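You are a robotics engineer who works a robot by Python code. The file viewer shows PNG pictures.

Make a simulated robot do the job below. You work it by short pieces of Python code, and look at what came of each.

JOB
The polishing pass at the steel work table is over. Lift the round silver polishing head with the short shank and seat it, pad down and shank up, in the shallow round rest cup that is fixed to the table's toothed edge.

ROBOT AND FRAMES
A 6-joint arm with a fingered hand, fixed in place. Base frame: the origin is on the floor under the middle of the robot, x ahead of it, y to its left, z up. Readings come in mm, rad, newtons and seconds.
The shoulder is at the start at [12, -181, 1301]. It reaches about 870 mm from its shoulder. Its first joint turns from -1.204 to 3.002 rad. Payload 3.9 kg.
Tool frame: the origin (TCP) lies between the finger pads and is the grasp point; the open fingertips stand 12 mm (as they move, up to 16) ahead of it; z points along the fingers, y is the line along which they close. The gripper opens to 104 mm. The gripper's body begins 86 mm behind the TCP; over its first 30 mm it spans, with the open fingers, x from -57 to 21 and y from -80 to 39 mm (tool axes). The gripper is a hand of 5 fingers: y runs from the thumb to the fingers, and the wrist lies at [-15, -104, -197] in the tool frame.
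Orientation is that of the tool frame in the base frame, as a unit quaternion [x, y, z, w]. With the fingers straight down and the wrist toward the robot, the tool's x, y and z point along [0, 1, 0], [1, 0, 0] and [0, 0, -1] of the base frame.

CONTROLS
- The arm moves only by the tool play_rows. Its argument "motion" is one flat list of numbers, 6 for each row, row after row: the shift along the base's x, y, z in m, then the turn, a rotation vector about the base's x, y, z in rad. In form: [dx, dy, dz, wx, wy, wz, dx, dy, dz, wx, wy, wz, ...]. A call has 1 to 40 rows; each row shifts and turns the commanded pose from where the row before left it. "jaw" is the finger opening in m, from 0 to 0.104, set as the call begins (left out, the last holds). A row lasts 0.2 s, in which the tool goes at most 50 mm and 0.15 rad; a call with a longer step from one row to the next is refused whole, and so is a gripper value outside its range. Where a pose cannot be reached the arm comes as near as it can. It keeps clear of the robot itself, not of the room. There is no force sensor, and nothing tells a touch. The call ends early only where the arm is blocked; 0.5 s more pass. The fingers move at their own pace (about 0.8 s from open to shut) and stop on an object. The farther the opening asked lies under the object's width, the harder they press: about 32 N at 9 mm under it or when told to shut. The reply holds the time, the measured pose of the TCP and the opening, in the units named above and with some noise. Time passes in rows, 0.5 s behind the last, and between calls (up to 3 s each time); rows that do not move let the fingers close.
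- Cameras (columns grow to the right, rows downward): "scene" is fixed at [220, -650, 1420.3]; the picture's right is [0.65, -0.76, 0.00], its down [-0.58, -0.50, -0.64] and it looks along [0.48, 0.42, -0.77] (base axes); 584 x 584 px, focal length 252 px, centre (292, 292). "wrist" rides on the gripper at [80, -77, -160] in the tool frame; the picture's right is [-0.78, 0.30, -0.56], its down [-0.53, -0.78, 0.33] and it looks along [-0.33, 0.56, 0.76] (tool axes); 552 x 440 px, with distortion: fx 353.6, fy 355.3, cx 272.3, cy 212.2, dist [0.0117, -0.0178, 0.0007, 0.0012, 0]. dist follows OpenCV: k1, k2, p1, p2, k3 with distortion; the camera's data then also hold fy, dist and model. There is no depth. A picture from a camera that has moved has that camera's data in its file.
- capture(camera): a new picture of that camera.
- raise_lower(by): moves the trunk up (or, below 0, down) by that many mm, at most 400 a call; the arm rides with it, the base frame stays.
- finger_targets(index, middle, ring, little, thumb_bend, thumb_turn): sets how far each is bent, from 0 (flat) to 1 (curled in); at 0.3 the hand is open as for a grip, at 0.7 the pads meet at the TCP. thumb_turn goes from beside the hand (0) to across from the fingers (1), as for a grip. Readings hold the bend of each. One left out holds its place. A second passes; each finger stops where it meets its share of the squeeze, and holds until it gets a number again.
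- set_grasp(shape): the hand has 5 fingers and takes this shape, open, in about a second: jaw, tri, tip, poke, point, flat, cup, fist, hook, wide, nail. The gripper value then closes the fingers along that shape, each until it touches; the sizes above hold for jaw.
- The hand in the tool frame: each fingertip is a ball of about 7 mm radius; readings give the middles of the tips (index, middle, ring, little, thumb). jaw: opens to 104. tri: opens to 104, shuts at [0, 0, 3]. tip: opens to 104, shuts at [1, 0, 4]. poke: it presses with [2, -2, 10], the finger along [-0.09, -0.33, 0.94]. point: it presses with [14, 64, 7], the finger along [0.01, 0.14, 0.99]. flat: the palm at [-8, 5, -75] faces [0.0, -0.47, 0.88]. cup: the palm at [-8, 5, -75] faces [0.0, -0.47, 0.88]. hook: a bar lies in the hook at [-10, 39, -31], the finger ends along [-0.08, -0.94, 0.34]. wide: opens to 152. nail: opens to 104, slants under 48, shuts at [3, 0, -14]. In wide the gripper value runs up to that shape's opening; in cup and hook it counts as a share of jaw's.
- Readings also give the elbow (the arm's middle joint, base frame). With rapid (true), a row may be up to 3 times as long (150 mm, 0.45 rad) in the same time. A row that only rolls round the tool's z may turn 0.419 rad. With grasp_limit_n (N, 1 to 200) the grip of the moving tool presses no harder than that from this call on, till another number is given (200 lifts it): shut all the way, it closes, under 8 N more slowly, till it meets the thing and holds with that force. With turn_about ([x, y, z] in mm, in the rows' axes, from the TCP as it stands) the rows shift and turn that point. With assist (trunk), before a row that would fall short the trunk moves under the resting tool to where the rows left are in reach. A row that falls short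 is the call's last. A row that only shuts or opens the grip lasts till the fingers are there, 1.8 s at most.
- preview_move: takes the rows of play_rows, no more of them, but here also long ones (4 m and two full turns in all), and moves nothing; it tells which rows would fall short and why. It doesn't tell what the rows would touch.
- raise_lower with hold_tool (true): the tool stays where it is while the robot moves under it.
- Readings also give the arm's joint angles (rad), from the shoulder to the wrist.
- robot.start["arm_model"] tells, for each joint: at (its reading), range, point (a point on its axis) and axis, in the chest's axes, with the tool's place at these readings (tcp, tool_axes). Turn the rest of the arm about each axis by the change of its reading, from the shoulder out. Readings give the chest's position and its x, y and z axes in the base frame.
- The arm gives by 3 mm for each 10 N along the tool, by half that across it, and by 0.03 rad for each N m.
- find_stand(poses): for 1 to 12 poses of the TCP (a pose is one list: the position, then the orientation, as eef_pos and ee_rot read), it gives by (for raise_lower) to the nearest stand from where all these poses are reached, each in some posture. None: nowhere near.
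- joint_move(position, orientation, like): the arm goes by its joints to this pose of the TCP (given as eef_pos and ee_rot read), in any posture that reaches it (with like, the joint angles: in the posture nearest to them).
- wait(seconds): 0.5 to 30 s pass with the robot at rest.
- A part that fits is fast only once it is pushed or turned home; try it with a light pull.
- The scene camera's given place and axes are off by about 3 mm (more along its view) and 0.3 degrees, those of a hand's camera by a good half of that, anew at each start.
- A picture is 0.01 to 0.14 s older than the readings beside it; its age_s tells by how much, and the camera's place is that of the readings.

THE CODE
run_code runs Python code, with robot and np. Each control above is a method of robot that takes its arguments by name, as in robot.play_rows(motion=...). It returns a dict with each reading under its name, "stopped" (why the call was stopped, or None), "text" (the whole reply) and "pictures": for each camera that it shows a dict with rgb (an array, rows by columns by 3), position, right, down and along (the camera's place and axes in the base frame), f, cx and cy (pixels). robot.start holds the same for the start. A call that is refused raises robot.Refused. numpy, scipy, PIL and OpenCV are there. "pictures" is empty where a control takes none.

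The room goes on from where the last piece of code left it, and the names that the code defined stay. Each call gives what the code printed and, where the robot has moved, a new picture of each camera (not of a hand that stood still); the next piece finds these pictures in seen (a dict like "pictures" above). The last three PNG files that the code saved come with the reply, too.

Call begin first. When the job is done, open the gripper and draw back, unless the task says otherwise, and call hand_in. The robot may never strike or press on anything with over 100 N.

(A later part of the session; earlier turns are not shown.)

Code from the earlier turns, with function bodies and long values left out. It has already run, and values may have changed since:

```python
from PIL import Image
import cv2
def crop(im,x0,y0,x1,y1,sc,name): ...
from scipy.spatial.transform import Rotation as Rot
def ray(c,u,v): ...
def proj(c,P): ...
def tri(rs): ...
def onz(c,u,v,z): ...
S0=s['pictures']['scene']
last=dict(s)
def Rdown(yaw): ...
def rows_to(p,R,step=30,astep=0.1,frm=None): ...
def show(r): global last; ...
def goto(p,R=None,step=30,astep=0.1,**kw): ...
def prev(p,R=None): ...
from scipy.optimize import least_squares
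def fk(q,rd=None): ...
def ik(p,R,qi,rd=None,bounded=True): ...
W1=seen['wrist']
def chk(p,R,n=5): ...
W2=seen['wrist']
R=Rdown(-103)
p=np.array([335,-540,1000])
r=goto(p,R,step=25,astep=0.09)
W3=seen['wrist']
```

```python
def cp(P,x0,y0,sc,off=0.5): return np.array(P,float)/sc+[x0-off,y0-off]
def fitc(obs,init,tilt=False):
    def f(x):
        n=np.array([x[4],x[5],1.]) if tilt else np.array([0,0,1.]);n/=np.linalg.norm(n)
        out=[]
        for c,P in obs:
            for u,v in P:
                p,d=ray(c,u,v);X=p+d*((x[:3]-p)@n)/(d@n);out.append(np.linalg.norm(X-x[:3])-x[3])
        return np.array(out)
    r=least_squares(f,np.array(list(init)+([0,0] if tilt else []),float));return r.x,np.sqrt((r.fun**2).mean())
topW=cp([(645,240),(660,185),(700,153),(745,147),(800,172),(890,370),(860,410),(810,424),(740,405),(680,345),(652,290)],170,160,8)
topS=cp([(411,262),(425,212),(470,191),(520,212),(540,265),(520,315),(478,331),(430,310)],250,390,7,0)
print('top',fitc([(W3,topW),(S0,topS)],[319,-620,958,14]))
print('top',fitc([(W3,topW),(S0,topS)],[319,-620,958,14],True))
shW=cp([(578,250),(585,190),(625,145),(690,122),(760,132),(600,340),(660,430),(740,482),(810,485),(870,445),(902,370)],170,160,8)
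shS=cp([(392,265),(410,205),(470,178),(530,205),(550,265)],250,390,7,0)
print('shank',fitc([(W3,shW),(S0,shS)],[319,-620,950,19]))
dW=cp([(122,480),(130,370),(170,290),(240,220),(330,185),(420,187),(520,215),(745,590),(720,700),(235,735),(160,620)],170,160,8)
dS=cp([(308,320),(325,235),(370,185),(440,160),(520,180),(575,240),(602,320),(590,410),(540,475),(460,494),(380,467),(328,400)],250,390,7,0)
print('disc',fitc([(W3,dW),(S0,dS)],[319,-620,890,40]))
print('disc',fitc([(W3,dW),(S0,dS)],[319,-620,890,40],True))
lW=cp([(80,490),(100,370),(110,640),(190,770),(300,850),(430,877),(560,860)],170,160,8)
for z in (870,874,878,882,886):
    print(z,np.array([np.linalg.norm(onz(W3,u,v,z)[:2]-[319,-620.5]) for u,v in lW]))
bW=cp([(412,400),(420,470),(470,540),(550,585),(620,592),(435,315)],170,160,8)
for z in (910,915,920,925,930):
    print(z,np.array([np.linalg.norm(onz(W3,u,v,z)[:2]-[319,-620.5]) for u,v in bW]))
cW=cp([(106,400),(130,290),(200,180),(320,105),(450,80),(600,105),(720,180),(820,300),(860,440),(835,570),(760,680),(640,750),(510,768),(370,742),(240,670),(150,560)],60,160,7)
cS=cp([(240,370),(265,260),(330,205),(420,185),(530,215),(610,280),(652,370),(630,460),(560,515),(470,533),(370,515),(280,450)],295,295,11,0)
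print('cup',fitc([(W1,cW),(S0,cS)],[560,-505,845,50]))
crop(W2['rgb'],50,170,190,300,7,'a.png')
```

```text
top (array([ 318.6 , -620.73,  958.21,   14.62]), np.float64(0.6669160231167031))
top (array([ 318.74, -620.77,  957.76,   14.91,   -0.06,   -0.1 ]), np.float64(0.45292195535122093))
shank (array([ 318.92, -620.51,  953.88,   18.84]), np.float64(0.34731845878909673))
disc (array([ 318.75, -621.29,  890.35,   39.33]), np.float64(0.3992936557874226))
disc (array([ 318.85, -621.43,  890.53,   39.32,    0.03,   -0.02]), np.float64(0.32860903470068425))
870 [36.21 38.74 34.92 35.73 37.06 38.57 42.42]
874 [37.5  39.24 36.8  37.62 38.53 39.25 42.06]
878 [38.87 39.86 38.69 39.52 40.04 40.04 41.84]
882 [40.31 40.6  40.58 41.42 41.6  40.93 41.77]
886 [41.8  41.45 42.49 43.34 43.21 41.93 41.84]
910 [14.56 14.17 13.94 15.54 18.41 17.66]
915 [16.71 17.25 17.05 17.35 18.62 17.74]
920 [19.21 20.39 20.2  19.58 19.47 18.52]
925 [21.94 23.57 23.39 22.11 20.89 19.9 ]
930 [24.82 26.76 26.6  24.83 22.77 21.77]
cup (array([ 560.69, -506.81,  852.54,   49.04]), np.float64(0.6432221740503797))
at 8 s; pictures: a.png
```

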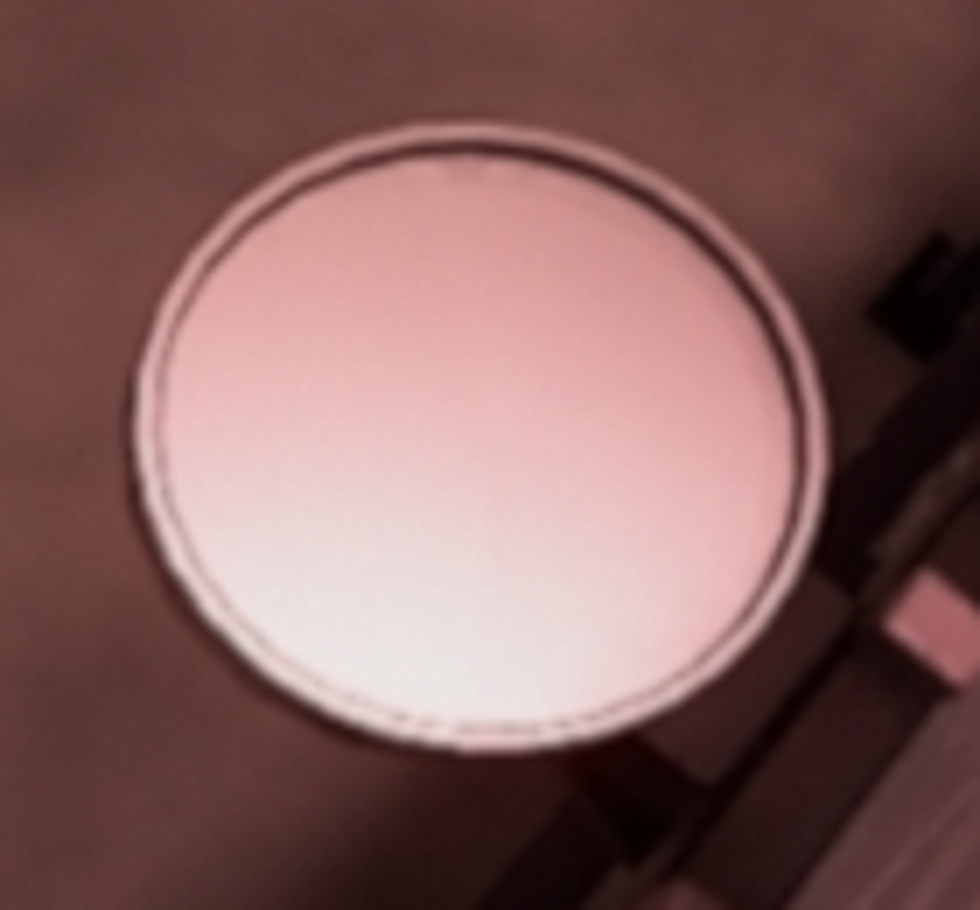

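```python
cW2=cp([(134,420),(160,305),(230,205),(340,138),(460,120),(590,143),(700,210),(790,320),(828,450),(805,570),(730,675),(620,738),(500,754),(370,728),(260,665),(175,565)],50,170,7)
print('cup',fitc([(W1,cW),(W2,cW2),(S0,cS)],[560,-505,845,50]))
print('cup',fitc([(W1,cW),(W2,cW2),(S0,cS)],[560,-505,845,50],True))
print('cup',fitc([(W1,cW),(W2,cW2)],[560,-505,845,50]))
r=show(robot.set_grasp(shape='tri'));print(r['fingertips'])
R=Rdown(-100)
H=np.array([318.8,-620.8,0])
p=H+[0,0,995]-R.apply([-2,0,0]);print(p)
chk(p,R,3)
r=goto(p,R,step=20,jaw=0.08);print(r['fingertips'])
```

```text
cup (array([ 560.76, -506.7 ,  852.33,   49.07]), np.float64(0.6641257657319058))
cup (array([ 560.94, -506.76,  852.3 ,   49.41,    0.03,   -0.01]), np.float64(0.5980945801730431))
cup (array([ 559.2 , -505.38,  856.89,   48.59]), np.float64(0.542481108033699))
{'stopped': None, 'clock': 8.7, 'eef_pos': [335.5, -539.9, 1001.5], 'ee_rot': [0.993, -0.115, 0.002, 0.001], 'grip_width': 101.9, 'joint angles': [0.031, 1.203, 0.0, 1.707, -2.566, 1.845, -1.326], 'elbow': [44.6, -491.2, 1222.0], 'bend': [0.31, 0.3, 0.94, 0.93, 0.3, 0.97]}
[[8.9, 57.8, 3.2], [-8.3, 59.7, 3.9], [-25.4, -6.7, -53.1], [-36.7, -9.8, -57.5], [-0.3, -59.0, 2.3]]
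[ 320.77 -621.15  995.  ]
0.33 [-0.02  1.27  0.    1.63 -2.5   1.72 -1.35] 0.0 elbow [  36. -499. 1243.] wrist [ 337. -461. 1196.]
0.67 [-0.08  1.34  0.    1.55 -2.44  1.61 -1.38] 0.0 elbow [  32. -505. 1263.] wrist [ 331. -489. 1194.]
1.0 [-0.13  1.39  0.    1.48 -2.39  1.5  -1.42] 0.0 elbow [  30. -508. 1279.] wrist [ 324. -516. 1192.]
{'stopped': None, 'clock': 10.2, 'eef_pos': [320.5, -621.8, 995.3], 'ee_rot': [0.996, -0.088, 0.0, -0.001], 'grip_width': 80.1, 'joint angles': [-0.161, 1.421, 0.0, 1.496, -2.354, 1.492, -1.386], 'elbow': [29.6, -507.9, 1288.0], 'bend': [0.39, 0.39, 0.95, 0.96, 0.39, 0.99]}
[[9.2, 47.1, 3.7], [-9.4, 46.3, 3.7], [-25.0, -7.0, -55.2], [-35.5, -7.9, -60.8], [0.5, -48.3, 3.0]]
at 10 s; pictures: scene, wrist
```

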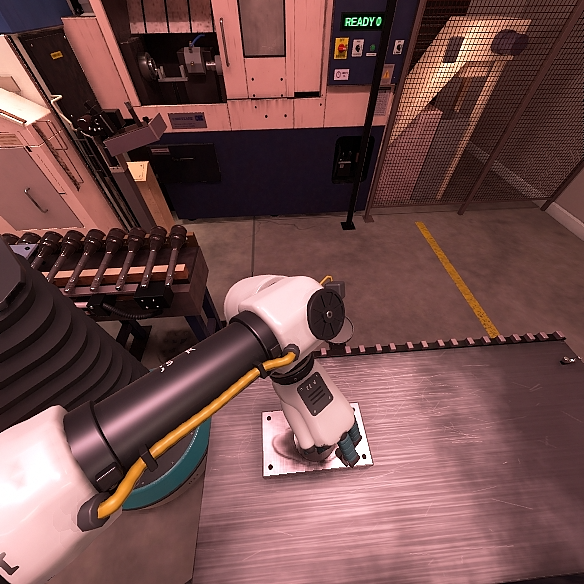

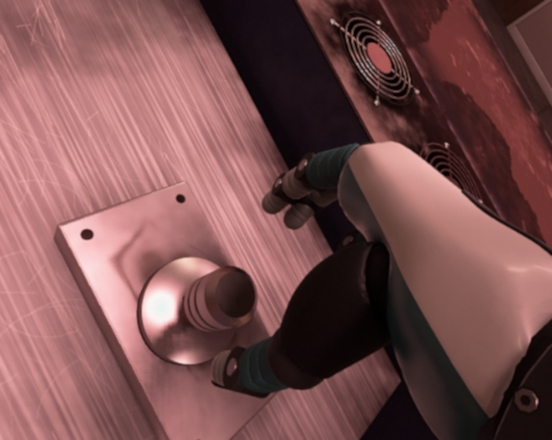

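```python
def circ(c,r,R=None,n=72):
    a=np.linspace(0,2*np.pi,n);P=np.stack([r*np.cos(a),r*np.sin(a),0*a],1)
    return np.array(c)+(P if R is None else R.apply(P))
def overlay(cam,curves,box,sc,name):
    x0,y0,x1,y1=box
    im=np.array(Image.fromarray(cam['rgb'][y0:y1,x0:x1]).resize(((x1-x0)*sc,(y1-y0)*sc),Image.BICUBIC))
    off=0.5 if 'dist' in cam else 0
    for C in curves:
        for u,v in proj(cam,C):
            cv2.circle(im,(int((u-x0+off)*sc),int((v-y0+off)*sc)),2,(0,255,0),-1)
    Image.fromarray(im).save(name)
W4=seen['wrist']
model=[(958,14.7),(954,19),(918,19),(890.4,39.4),(879,39.4)]
overlay(W4,[circ([318.8,-620.8,z],r) for z,r in model],(120,240,280,380),7,'a.png')
```

```text
at 10 s; pictures: a.png
```

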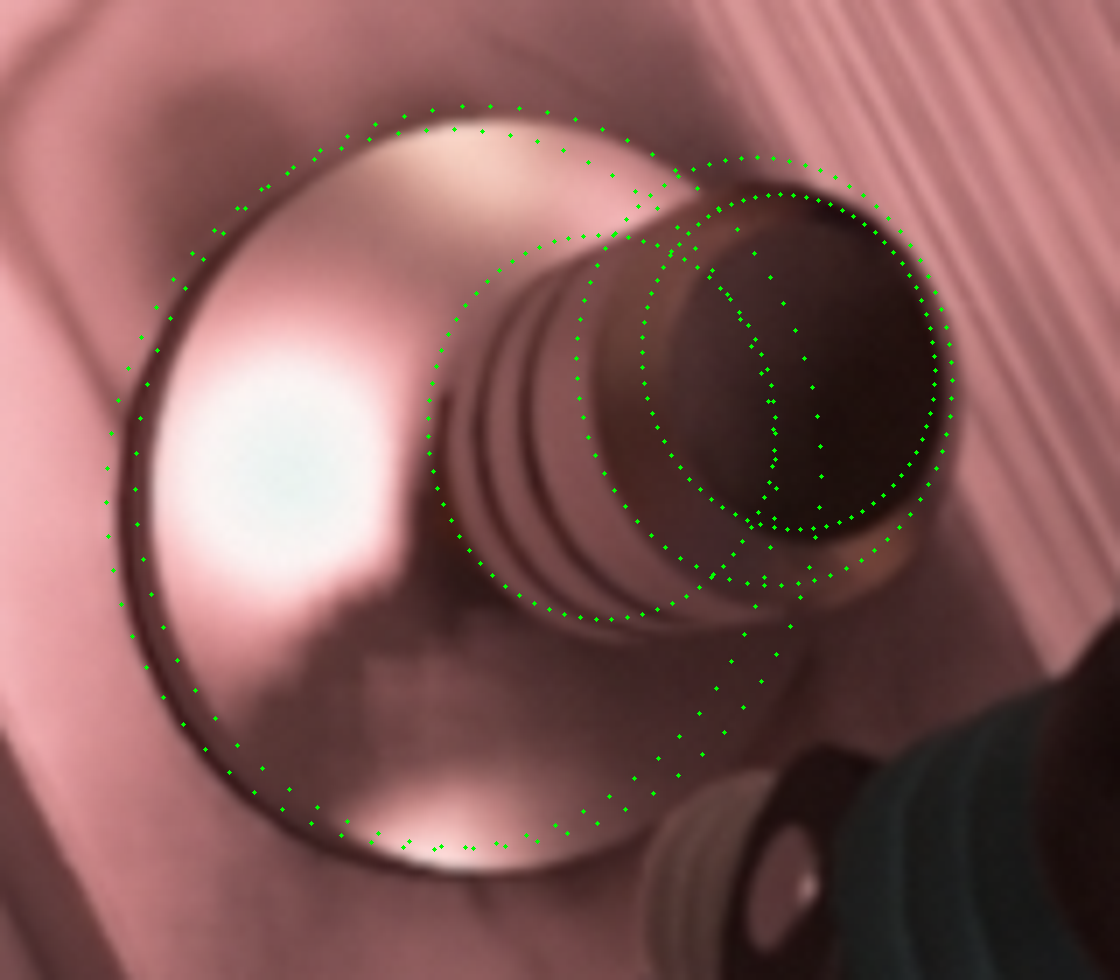

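```python
dW4=cp([(152,480),(170,360),(230,250),(320,170),(400,130),(480,120),(590,137),(690,185),(170,630),(240,760),(340,840),(470,872),(600,848)],120,240,7)
print('disc',fitc([(W3,dW),(W4,dW4)],[319,-620,890,40]))
print('disc',fitc([(W3,dW),(W4,dW4),(S0,dS)],[319,-620,890,40]))
shW4=cp([(592,380),(610,280),(680,208),(770,180),(860,205),(930,280),(960,400),(930,540),(860,595),(780,605),(680,565),(615,480)],120,240,7)
print('shank',fitc([(W3,shW),(W4,shW4)],[319,-620,950,19]))
print('shank',fitc([(W3,shW),(W4,shW4),(S0,shS)],[319,-620,950,19]))
r=goto([317,-620.5,965],R,step=12);print(r['fingertips'])
```

```text
disc (array([ 319.74, -618.41,  895.11,   38.89]), np.float64(0.6772929461711729))
disc (array([ 318.38, -620.37,  890.85,   39.35]), np.float64(0.9266518896184794))
shank (array([ 319.17, -618.75,  956.52,   18.75]), np.float64(0.8175597004646431))
shank (array([ 318.54, -619.68,  955.  ,   18.83]), np.float64(0.8683292530254038))
{'stopped': None, 'clock': 11.3, 'eef_pos': [318.0, -618.2, 963.9], 'ee_rot': [0.996, -0.089, 0.001, -0.002], 'grip_width': 80.1, 'joint angles': [-0.14, 1.321, 0.0, 1.478, -2.454, 1.491, -1.403], 'elbow': [27.1, -503.7, 1260.4], 'bend': [0.39, 0.39, 0.95, 0.96, 0.39, 0.99]}
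[[9.2, 47.1, 3.7], [-9.4, 46.3, 3.7], [-25.0, -7.0, -55.2], [-36.3, -7.5, -61.7], [0.5, -48.3, 3.0]]
at 11 s; pictures: scene, wrist
```

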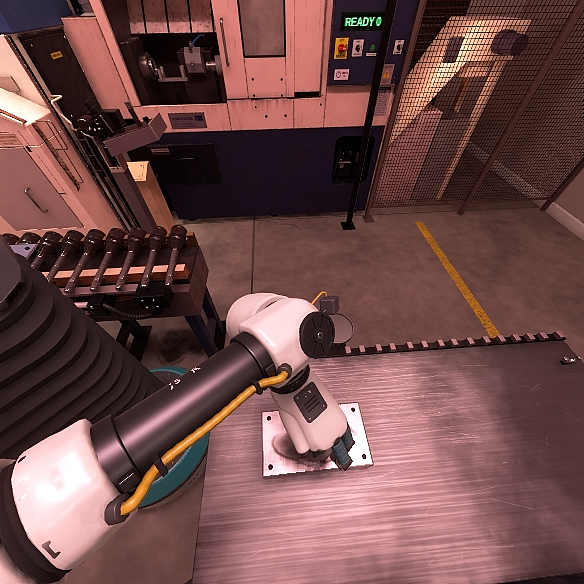

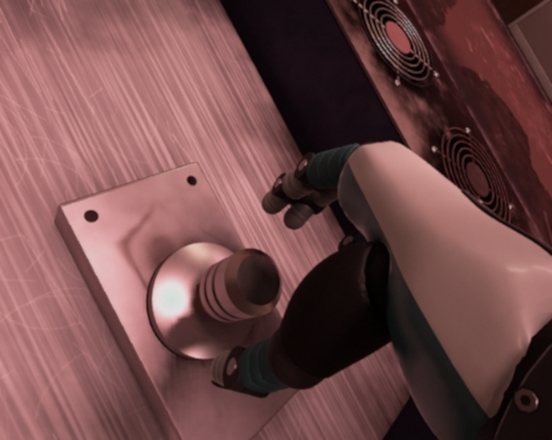

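```python
W5=seen['wrist']
overlay(W5,[circ([318.5,-619.8,z],r) for z,r in model],(130,220,300,380),6,'b.png')
r=goto([318.5,-620.3,938],R,step=10);print(r['fingertips'])
r=show(robot.wait(seconds=0.5))
W6=robot.capture(camera='wrist')['pictures']['wrist']
overlay(W6,[circ([318.5,-619.8,z],r) for z,r in model]+[np.array(last['eef_pos'])+Rot.from_quat(last['ee_rot']).apply(last['fingertips'])],(140,170,350,400),5,'a.png')
```

```text
{'stopped': None, 'clock': 12.2, 'eef_pos': [319.3, -619.4, 937.6], 'ee_rot': [0.997, -0.083, -0.001, 0.003], 'grip_width': 80.1, 'joint angles': [-0.105, 1.229, 0.0, 1.442, -2.557, 1.482, -1.443], 'elbow': [24.5, -490.9, 1225.8], 'bend': [0.39, 0.39, 0.95, 0.96, 0.39, 0.99]}
[[9.2, 47.1, 3.7], [-9.4, 46.3, 3.7], [-25.0, -7.0, -55.2], [-36.3, -7.5, -61.7], [0.5, -48.3, 3.0]]
{'stopped': None, 'clock': 12.7, 'eef_pos': [319.3, -619.5, 937.7], 'ee_rot': [0.996, -0.085, 0.0, 0.004], 'grip_width': 80.1, 'joint angles': [-0.105, 1.229, 0.0, 1.443, -2.557, 1.482, -1.443], 'elbow': [24.5, -490.9, 1225.8], 'bend': [0.39, 0.39, 0.95, 0.96, 0.39, 0.99]}
at 13 s; pictures: scene, wrist, b.png, a.png
```

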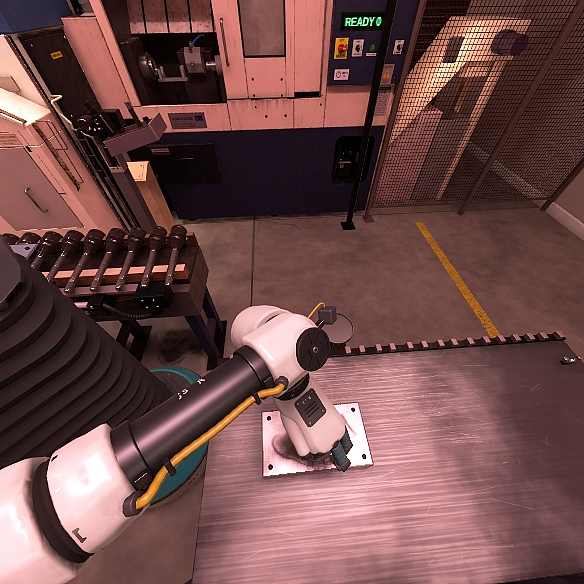

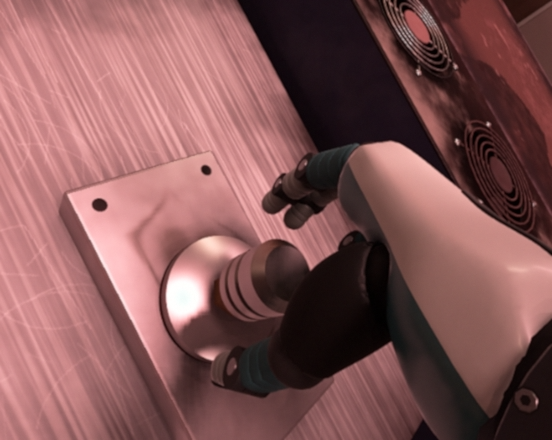

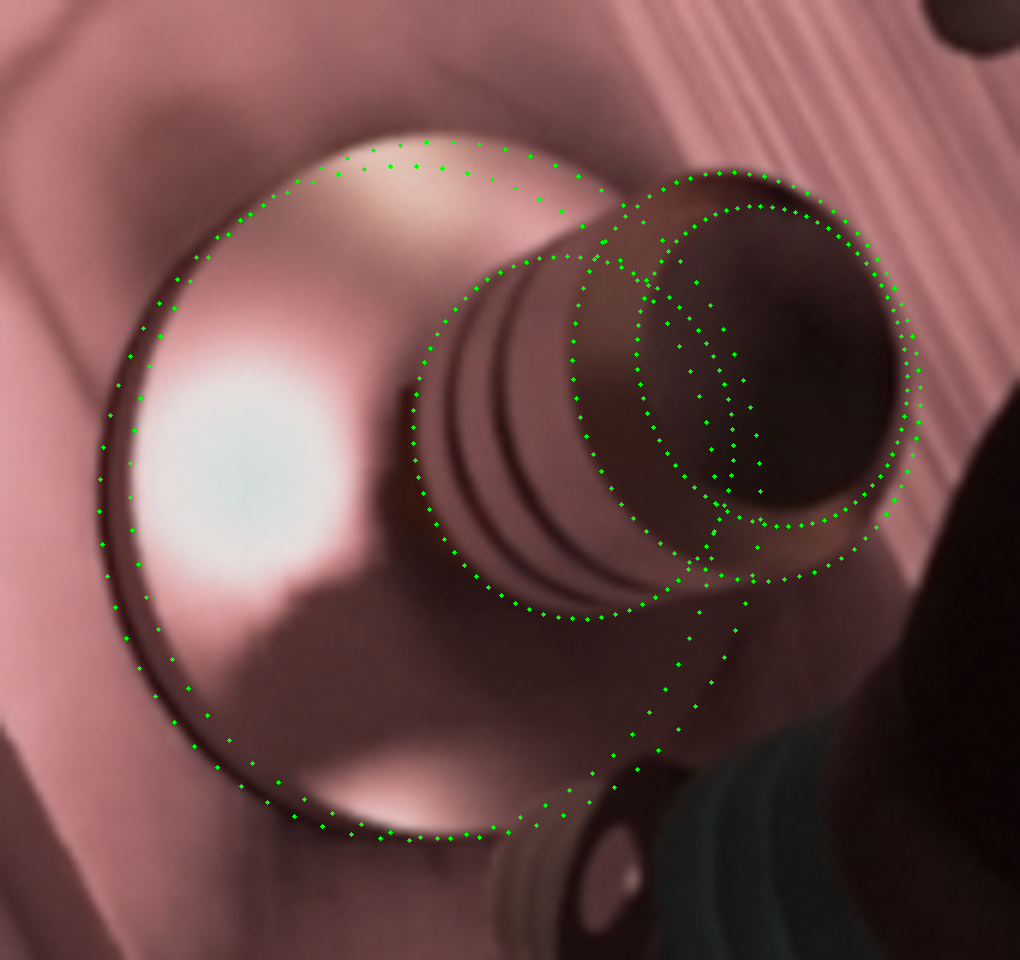

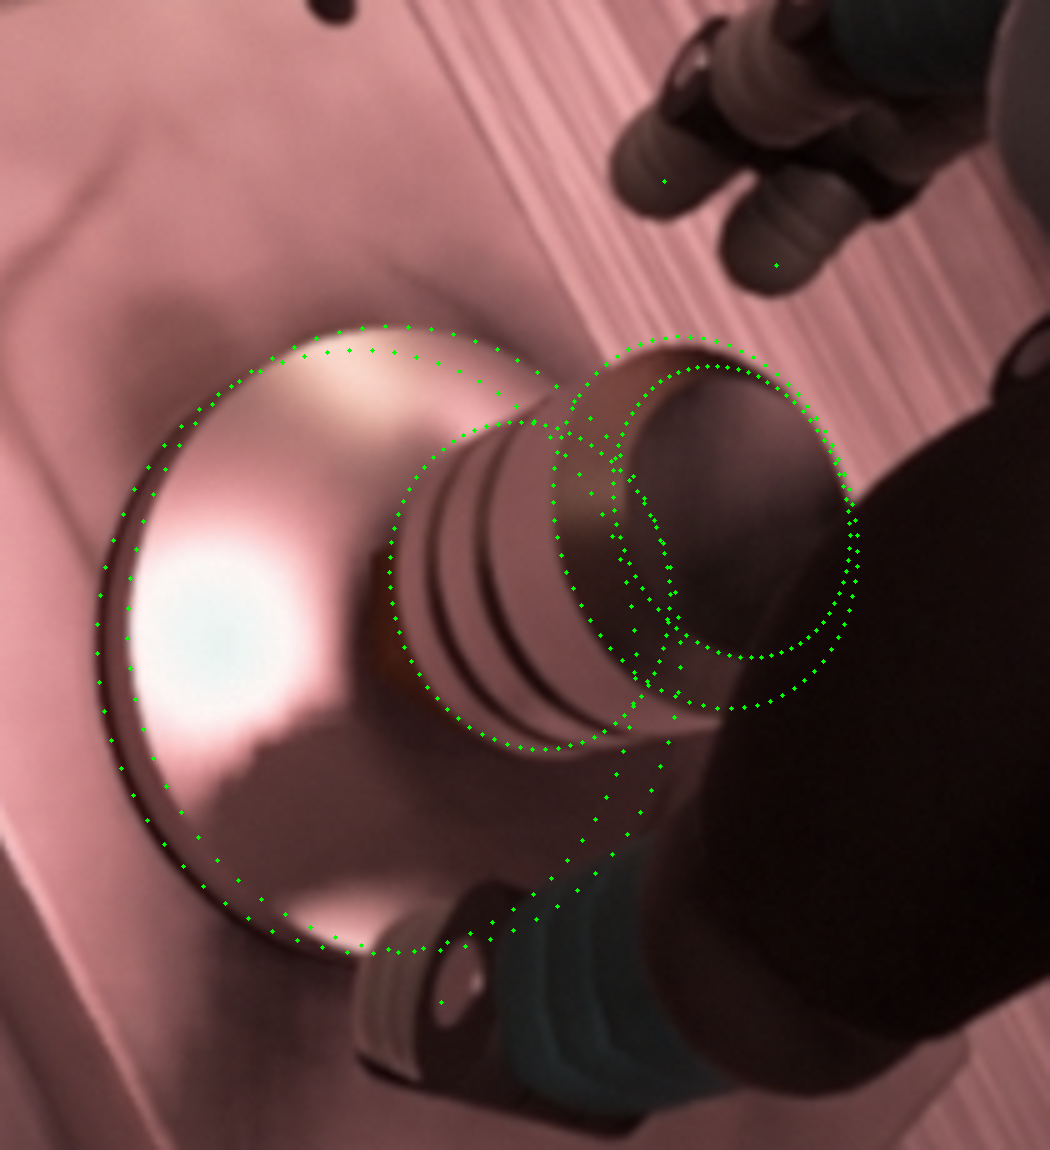

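```python
r=show(robot.play_rows(motion=[-0.0007,0,0,0,0,0]+[0]*6,jaw=0.048));print(r['fingertips'])
r=show(robot.play_rows(motion=[0]*24,jaw=0.0));print(r['fingertips'])
W7=robot.capture(camera='wrist')['pictures']['wrist']
overlay(W7,[circ([318.5,-619.8,z],r) for z,r in model]+[np.array(last['eef_pos'])+Rot.from_quat(last['ee_rot']).apply(last['fingertips'])],(140,170,350,400),5,'a.png')
```

```text
{'stopped': None, 'clock': 14.1, 'eef_pos': [317.1, -621.0, 939.1], 'ee_rot': [0.996, -0.085, 0.0, 0.004], 'grip_width': 46.7, 'joint angles': [-0.112, 1.236, 0.0, 1.443, -2.55, 1.477, -1.438], 'elbow': [26.9, -491.5, 1230.2], 'bend': [0.52, 0.52, 0.95, 0.96, 0.52, 1.0]}
[[8.8, 31.1, 4.4], [-9.4, 30.9, 4.1], [-25.0, -7.0, -55.2], [-36.3, -8.1, -61.3], [0.2, -32.2, 2.2]]
{'stopped': None, 'clock': 16.1, 'eef_pos': [317.1, -620.7, 938.8], 'ee_rot': [0.996, -0.085, 0.0, 0.004], 'grip_width': 22.9, 'joint angles': [-0.112, 1.234, 0.0, 1.443, -2.552, 1.477, -1.438], 'elbow': [26.9, -491.5, 1230.2], 'bend': [0.62, 0.62, 0.99, 1.0, 0.57, 1.0]}
[[9.6, 16.4, 3.7], [-8.7, 18.0, 3.7], [-25.4, -6.8, -60.6], [-36.0, -7.8, -67.2], [0.8, -23.6, 2.5]]
at 16 s; pictures: scene, wrist, a.png
```

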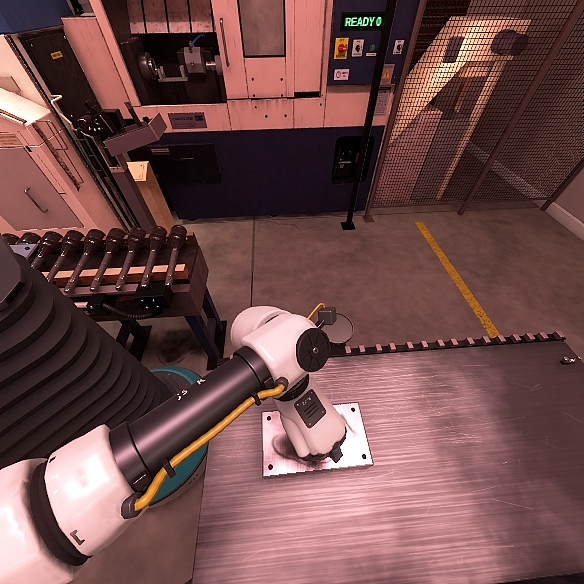

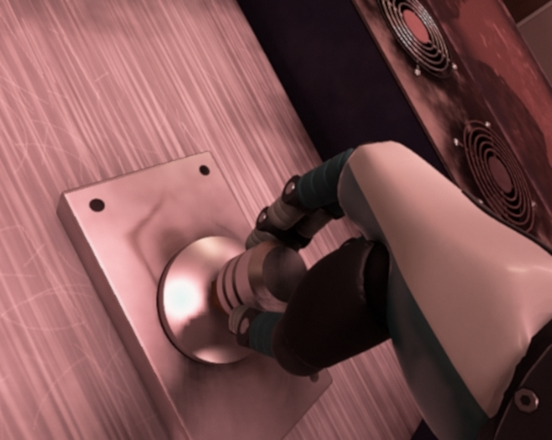

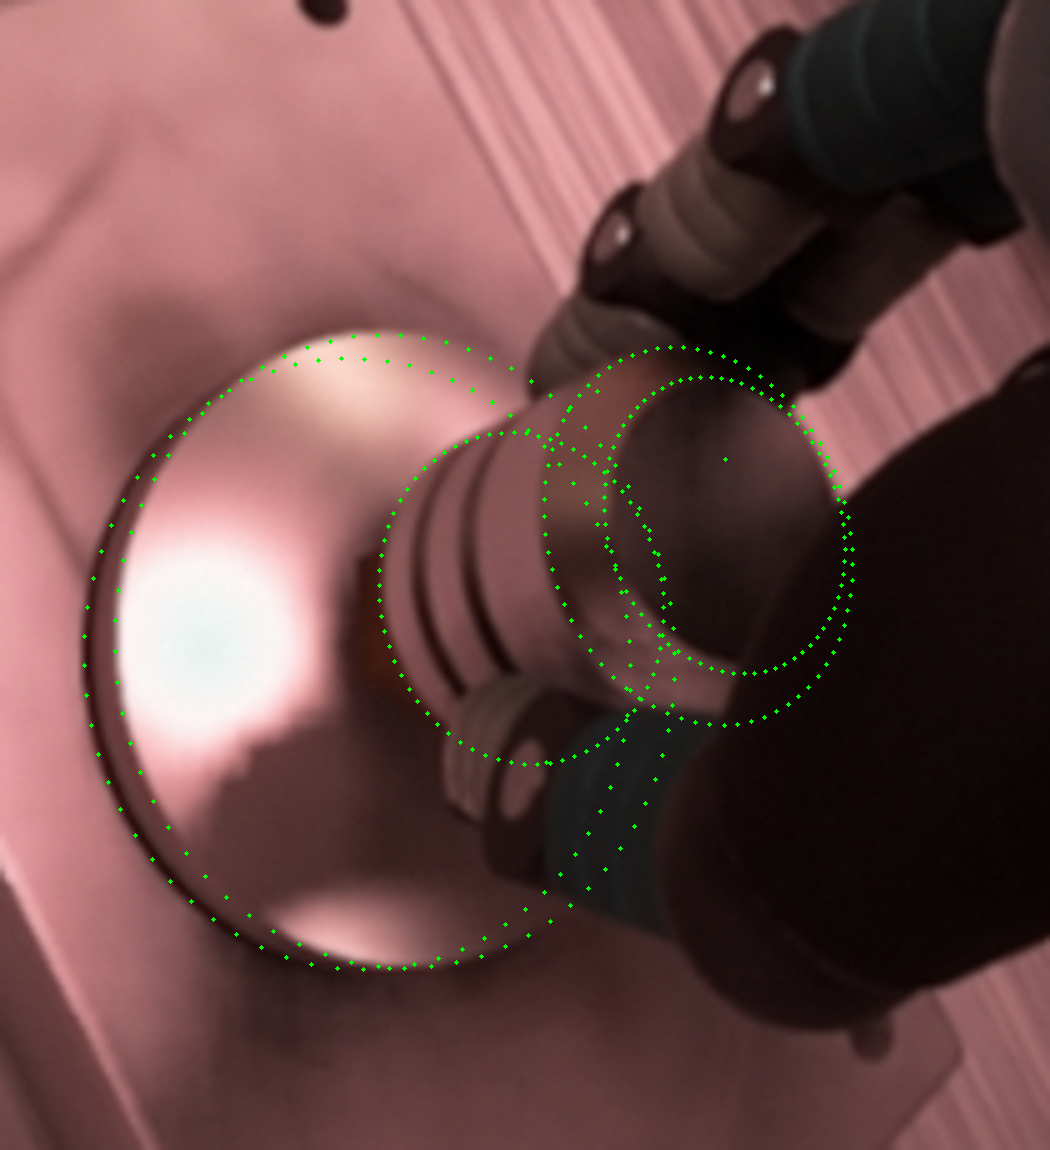

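```python
pg=np.array(last['eef_pos']);Rg=Rot.from_quat(last['ee_rot'])
loc=[Rg.inv().apply(circ([318.5,-620.0,z],r)-pg) for z,r in model]
def held(rd=None):
    rd=rd or last
    return [np.array(rd['eef_pos'])+Rot.from_quat(rd['ee_rot']).apply(L) for L in loc]
r=show(robot.play_rows(motion=[0,0,0.005,0,0,0]*5));print(r['fingertips'])
W8=robot.capture(camera='wrist')['pictures']['wrist']
overlay(W8,held(),(140,170,350,400),5,'a.png')
```

```text
{'stopped': None, 'clock': 17.6, 'eef_pos': [317.2, -621.5, 963.8], 'ee_rot': [0.996, -0.085, 0.001, 0.004], 'grip_width': 20.0, 'joint angles': [-0.141, 1.319, 0.0, 1.478, -2.466, 1.487, -1.407], 'elbow': [28.0, -502.3, 1258.5], 'bend': [0.64, 0.61, 1.0, 1.0, 0.58, 1.0]}
[[11.4, 14.5, 3.0], [-15.9, 17.2, 3.6], [-25.7, -5.5, -66.1], [-37.1, -6.2, -69.8], [0.7, -22.1, 2.0]]
at 18 s; pictures: scene, wrist, a.png
```

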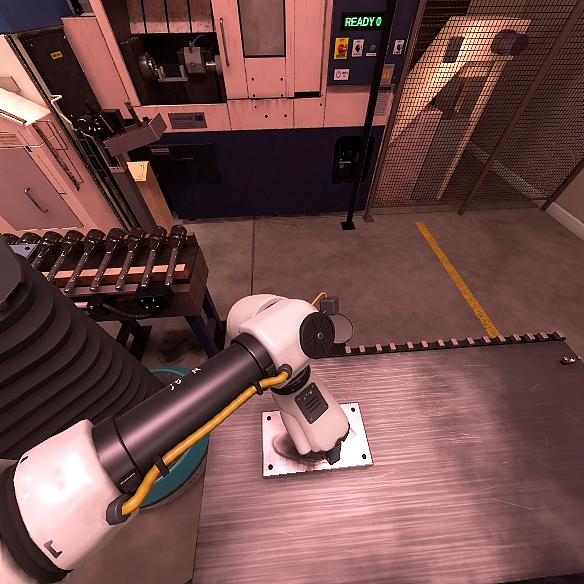

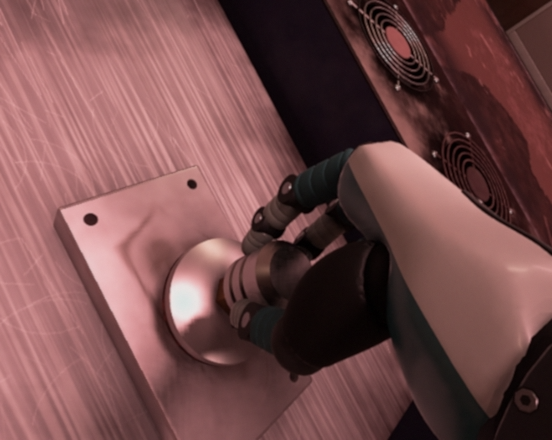

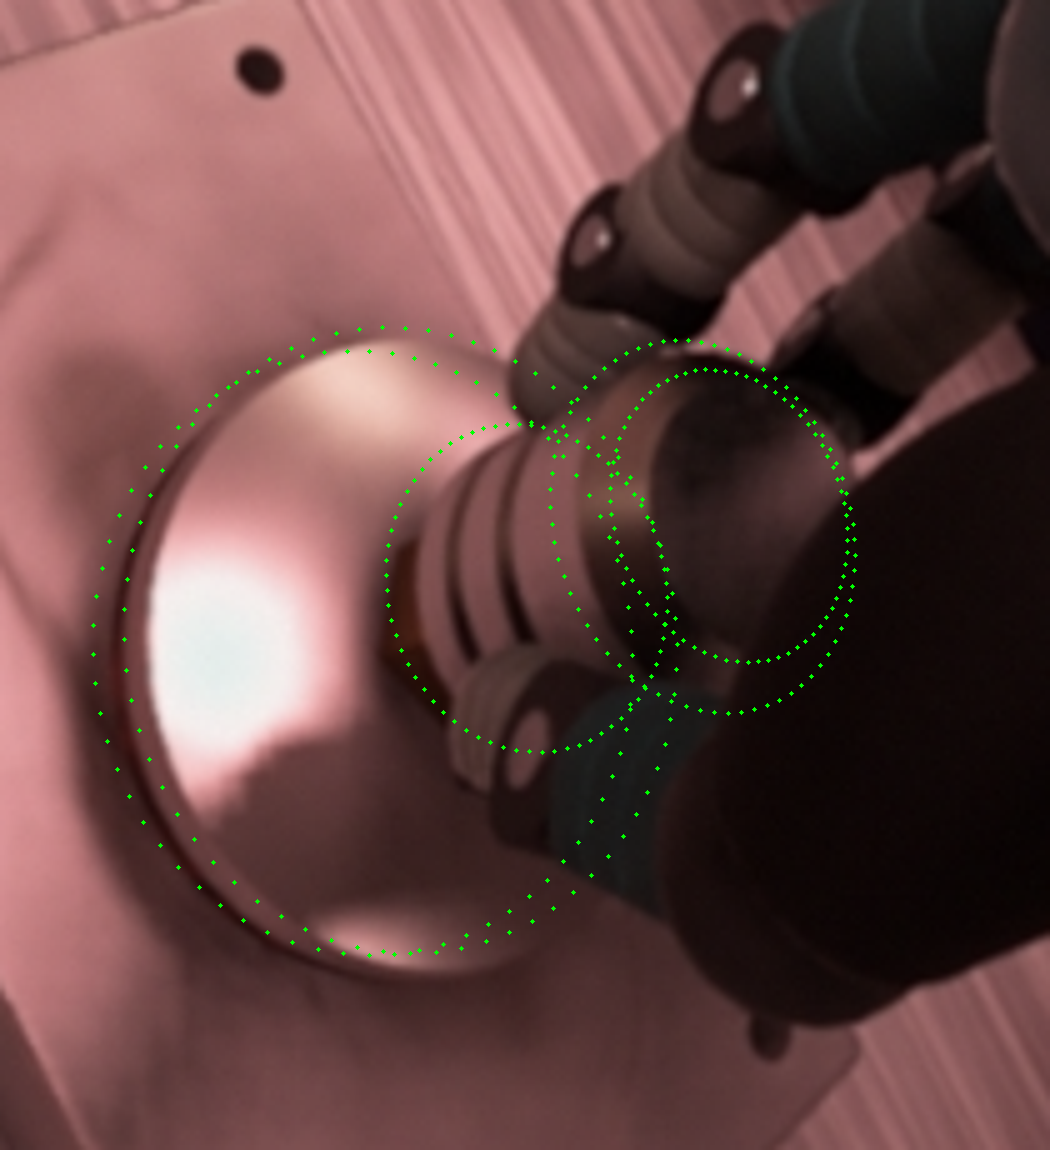

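```python
for i in range(3):
    r=robot.wait(seconds=1.0);last=r;print(r['grip_width'],r['fingertips'],r['bend'])
W9=robot.capture(camera='wrist')['pictures']['wrist']
overlay(W9,held(),(140,170,350,400),5,'a.png')
```

```text
20.2 [[10.5, 13.9, 2.5], [-13.4, 19.1, 5.5], [-25.7, -5.5, -66.1], [-37.1, -6.2, -69.8], [-3.1, -22.5, 1.5]] [0.65, 0.6, 1.0, 1.0, 0.58, 1.0]
19.9 [[8.9, 13.6, 2.9], [-12.6, 19.0, 4.8], [-25.7, -5.5, -66.1], [-37.1, -6.2, -69.8], [-3.3, -21.2, 2.8]] [0.66, 0.6, 1.0, 1.0, 0.58, 1.0]
19.5 [[8.1, 10.8, 1.7], [-6.9, 19.2, 4.5], [-25.7, -5.5, -66.1], [-37.1, -6.2, -69.8], [0.7, -21.7, 2.1]] [0.69, 0.6, 1.0, 1.0, 0.57, 1.0]
at 21 s; pictures: scene, wrist, a.png
```

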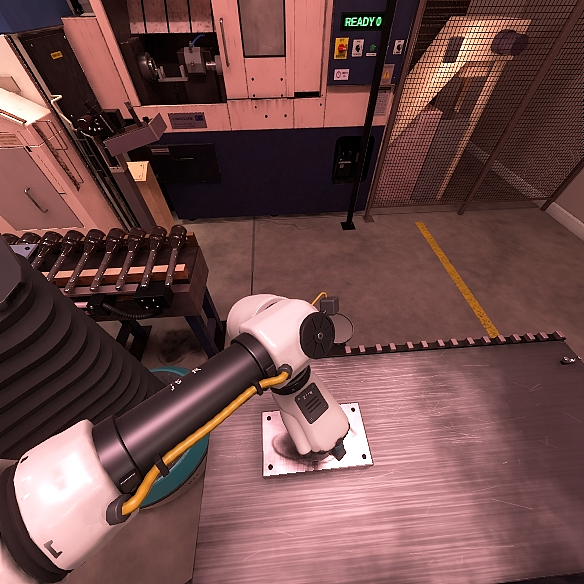

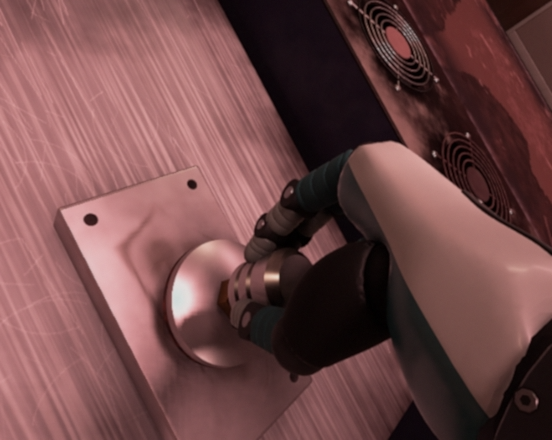

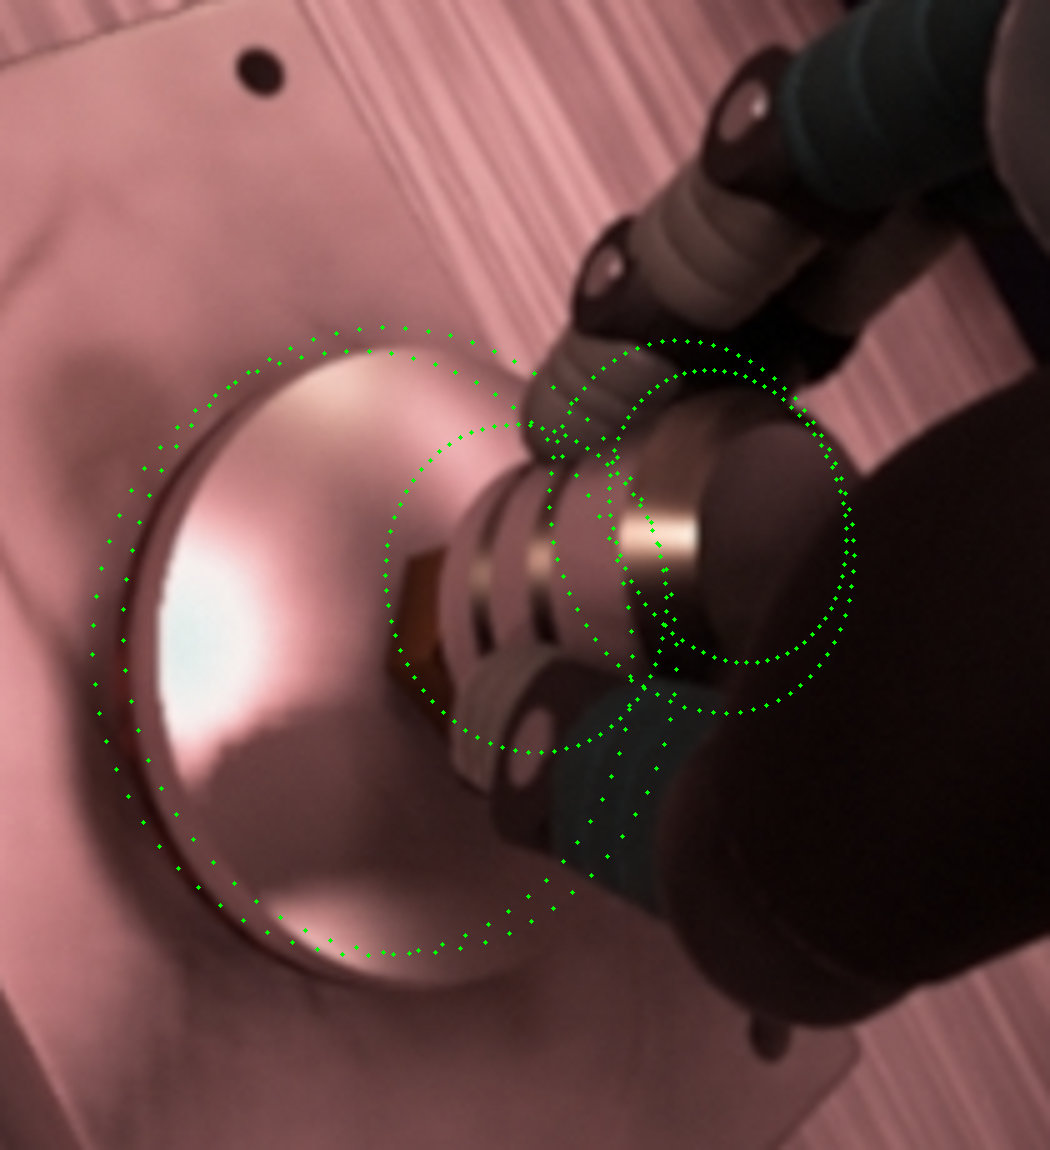

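```python
r=show(robot.play_rows(motion=[0,0,-0.007,0,0,0]*2+[0,0,-0.004,0,0,0]*2+[0,0,-0.002,0,0,0]));print(r['fingertips'])
Wa=r['pictures']['wrist']
overlay(Wa,[circ([318.5,-619.8,z],r) for z,r in model],(140,170,350,400),5,'a.png')
```

```text
{'stopped': None, 'clock': 22.2, 'eef_pos': [317.7, -619.9, 940.1], 'ee_rot': [0.996, -0.085, 0.0, 0.004], 'grip_width': 0.0, 'joint angles': [-0.113, 1.237, 0.0, 1.443, -2.546, 1.475, -1.438], 'elbow': [27.8, -492.1, 1230.4], 'bend': [0.71, 0.75, 0.99, 1.0, 0.75, 1.0]}
[[7.9, 2.1, 2.8], [-10.2, -8.0, -2.9], [-23.9, -6.6, -62.3], [-36.1, -8.2, -67.4], [0.6, 7.2, -2.4]]
Traceback (most recent call last):
  File "code20", line 3, in <module>
    Wa=r['pictures']['wrist']
       ~~~~~~~~~~~~~^^^^^^^^^
KeyError: 'wrist'
at 22 s; pictures: scene, wrist
```

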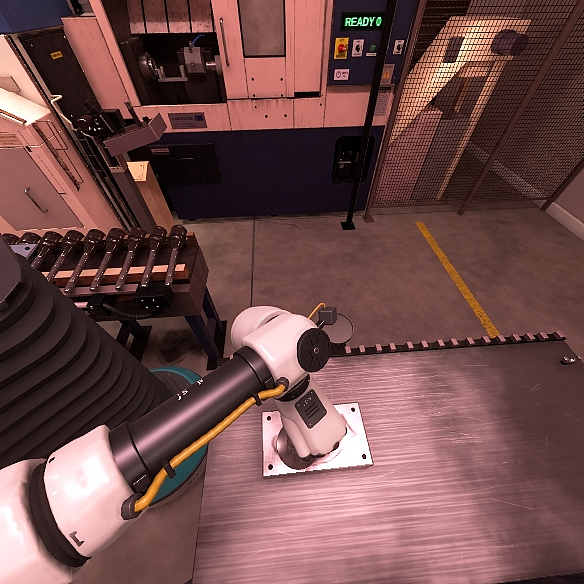

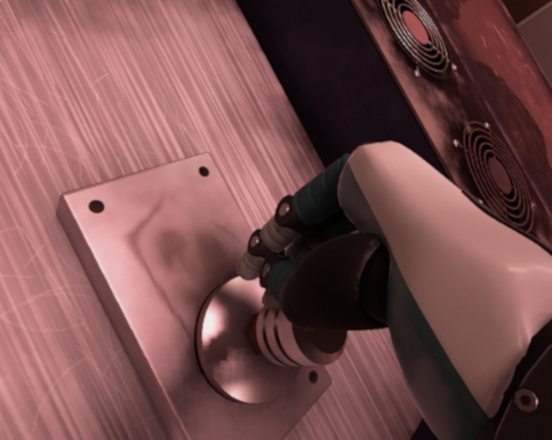

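```python
Wa=seen['wrist'];Sa=seen['scene']
crop(Wa['rgb'],170,240,380,430,5,'a.png')
crop(Sa['rgb'],250,390,390,490,7,'b.png')
```

```text
at 22 s; pictures: a.png, b.png
```

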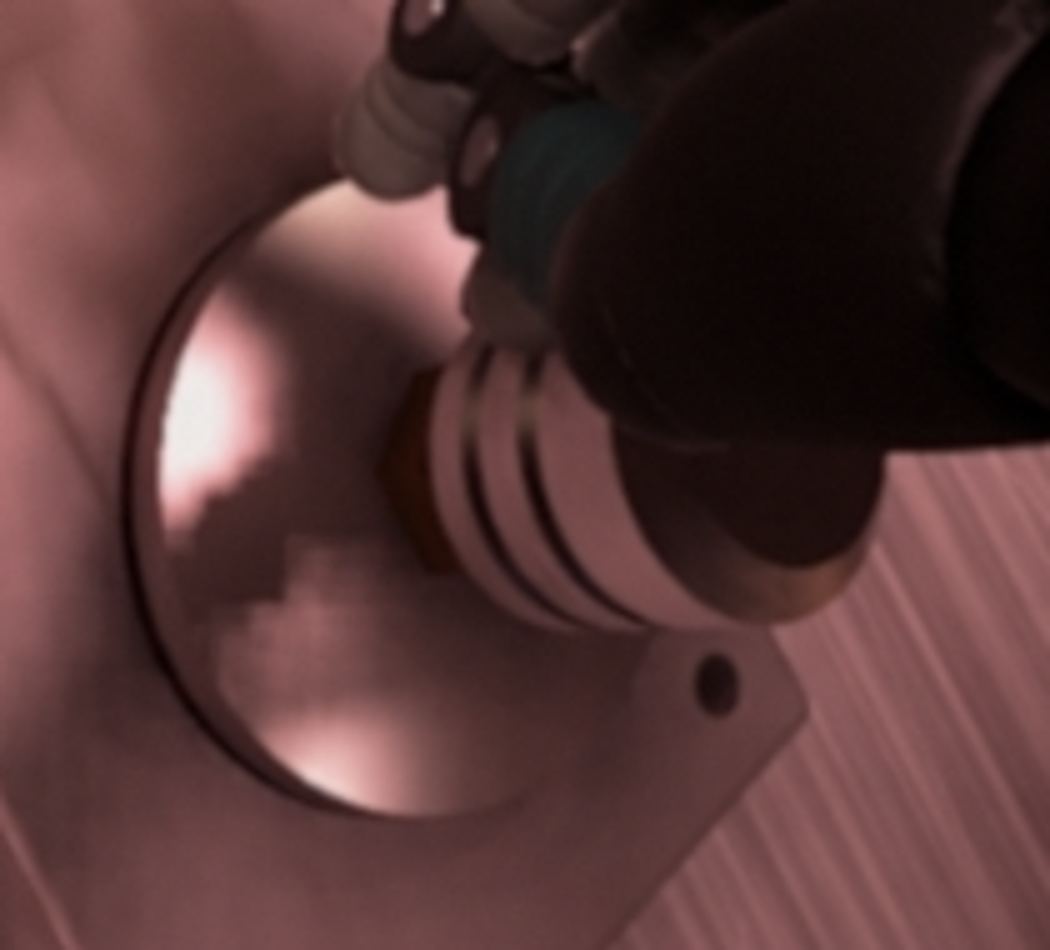

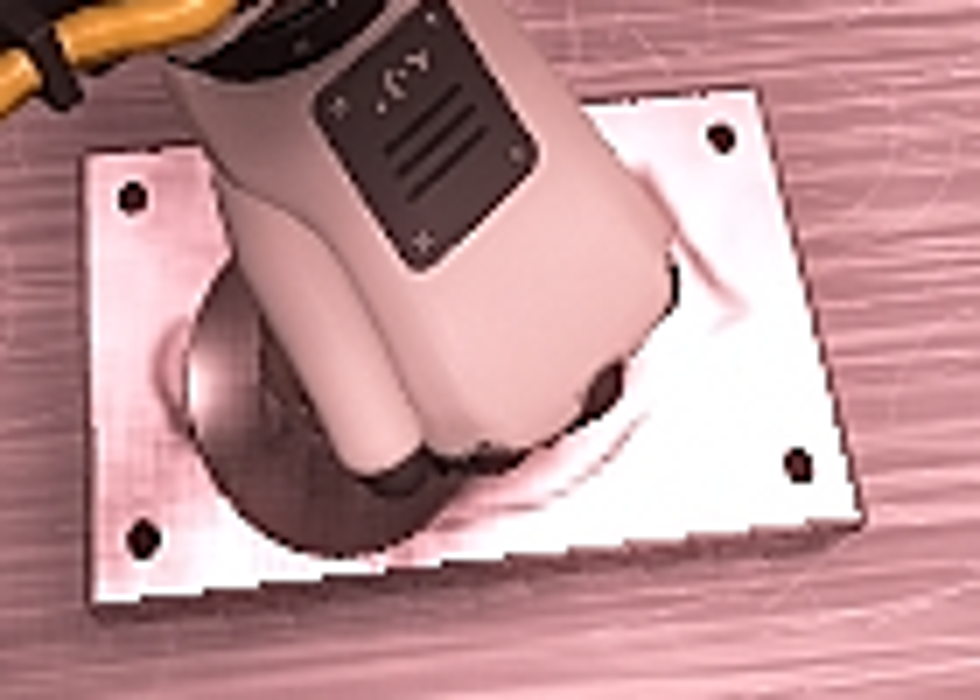

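```python
dWa=cp([(160,460),(180,340),(250,240),(340,182),(175,570),(230,700),(300,775),(420,815),(520,795)],170,240,5)
dSa=cp([(188,385),(200,310),(232,258),(205,470),(260,535),(340,557),(410,540),(460,490)],250,390,7,0)
print(fitc([(Wa,dWa),(Sa,dSa)],[290,-610,890,40],True))
print(fitc([(Wa,dWa),(Sa,dSa)],[290,-610,890,40]))
sWa=cp([(612,430),(635,520),(690,595),(770,625),(840,595),(875,530),(885,460)],170,240,5)
for z in (950,954,958):
    P=np.array([onz(Wa,u,v,z)[:2] for u,v in sWa]);x=least_squares(lambda x:np.linalg.norm(P-x[:2],axis=1)-x[2],[290,-610,19]).x;print(z,x)
```

```text
(array([ 287.69, -605.12,  891.24,   39.42,    0.09,    0.02]), np.float64(0.9988457167245564))
(array([ 288.11, -604.92,  890.03,   39.5 ]), np.float64(1.0162880796286002))
950 [ 285.32 -603.82   19.01]
954 [ 288.66 -602.57   18.5 ]
958 [ 291.99 -601.32   17.99]
at 22 s; pictures: none, as the robot has not moved
```

```python
r=show(robot.play_rows(motion=[0.005,-0.002,0.001,0,0,0]*2+[0.001,0,0.01,0,0,0]*5))
r=show(robot.set_grasp(shape='jaw'));print(r['fingertips'])
```

```text
{'stopped': None, 'clock': 24.0, 'eef_pos': [333.7, -624.8, 990.7], 'ee_rot': [0.996, -0.085, 0.001, 0.004], 'grip_width': 0.0, 'joint angles': [-0.054, 1.321, 0.0, 1.464, -2.47, 1.546, -1.47], 'elbow': [34.7, -504.5, 1258.7], 'bend': [0.71, 0.75, 1.0, 1.0, 0.75, 1.0]}
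{'stopped': None, 'clock': 24.9, 'eef_pos': [331.7, -625.1, 989.7], 'ee_rot': [0.996, -0.085, 0.0, 0.004], 'grip_width': 98.2, 'joint angles': [-0.054, 1.319, 0.0, 1.464, -2.47, 1.545, -1.47], 'elbow': [34.7, -504.5, 1258.7], 'bend': [0.32, 0.34, 0.37, 0.41, 0.33, 0.98]}
[[7.8, 56.4, 4.5], [-10.8, 53.2, 5.8], [-28.0, 50.3, 2.3], [-42.9, 46.6, -14.1], [0.4, -55.7, 3.3]]
at 25 s; pictures: scene, wrist
```

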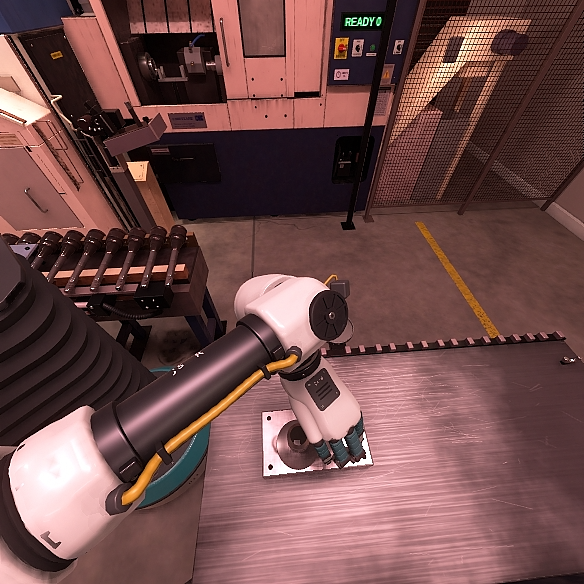

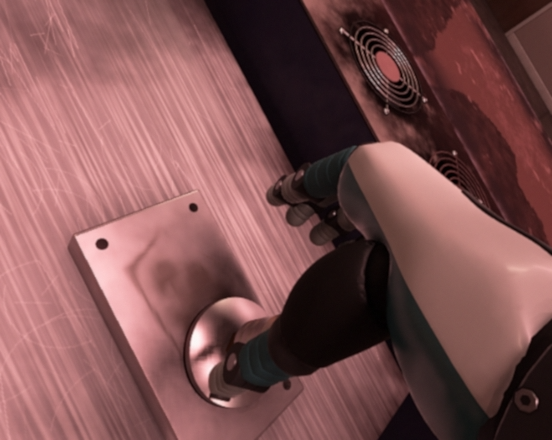

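```python
R=Rdown(-105)
H=np.array([287.5,-604.5,0])
p=H+[0,0,982]-R.apply([-4,0,0]);print(p)
chk(p,R,3)
for z in (935,960,990): print(ik(np.r_[p[:2],z],R,last['joint angles']))
```

```text
[ 291.36 -605.54  982.  ]
0.33 [-0.12  1.36  0.    1.49 -2.42  1.53 -1.39] 0.0 elbow [  30. -508. 1269.] wrist [ 324. -512. 1184.]
0.67 [-0.22  1.43  0.    1.52 -2.34  1.5  -1.29] 0.0 elbow [  28. -512. 1290.] wrist [ 314. -506. 1182.]
1.0 [-0.36  1.53  0.    1.55 -2.23  1.43 -1.17] 0.0 elbow [  32. -515. 1320.] wrist [ 304. -501. 1179.]
(array([-0.21,  1.29,  0.  ,  1.5 , -2.47,  1.5 , -1.28]), np.float64(1.8645514632556673e-13))
(array([-0.27,  1.4 ,  0.  ,  1.53, -2.37,  1.48, -1.23]), np.float64(3.7591094880411136e-13))
(array([-0.48,  1.67,  0.  ,  1.55, -2.11,  1.33, -1.1 ]), np.float64(0.21510189243530242))
at 25 s; pictures: none, as the robot has not moved
```

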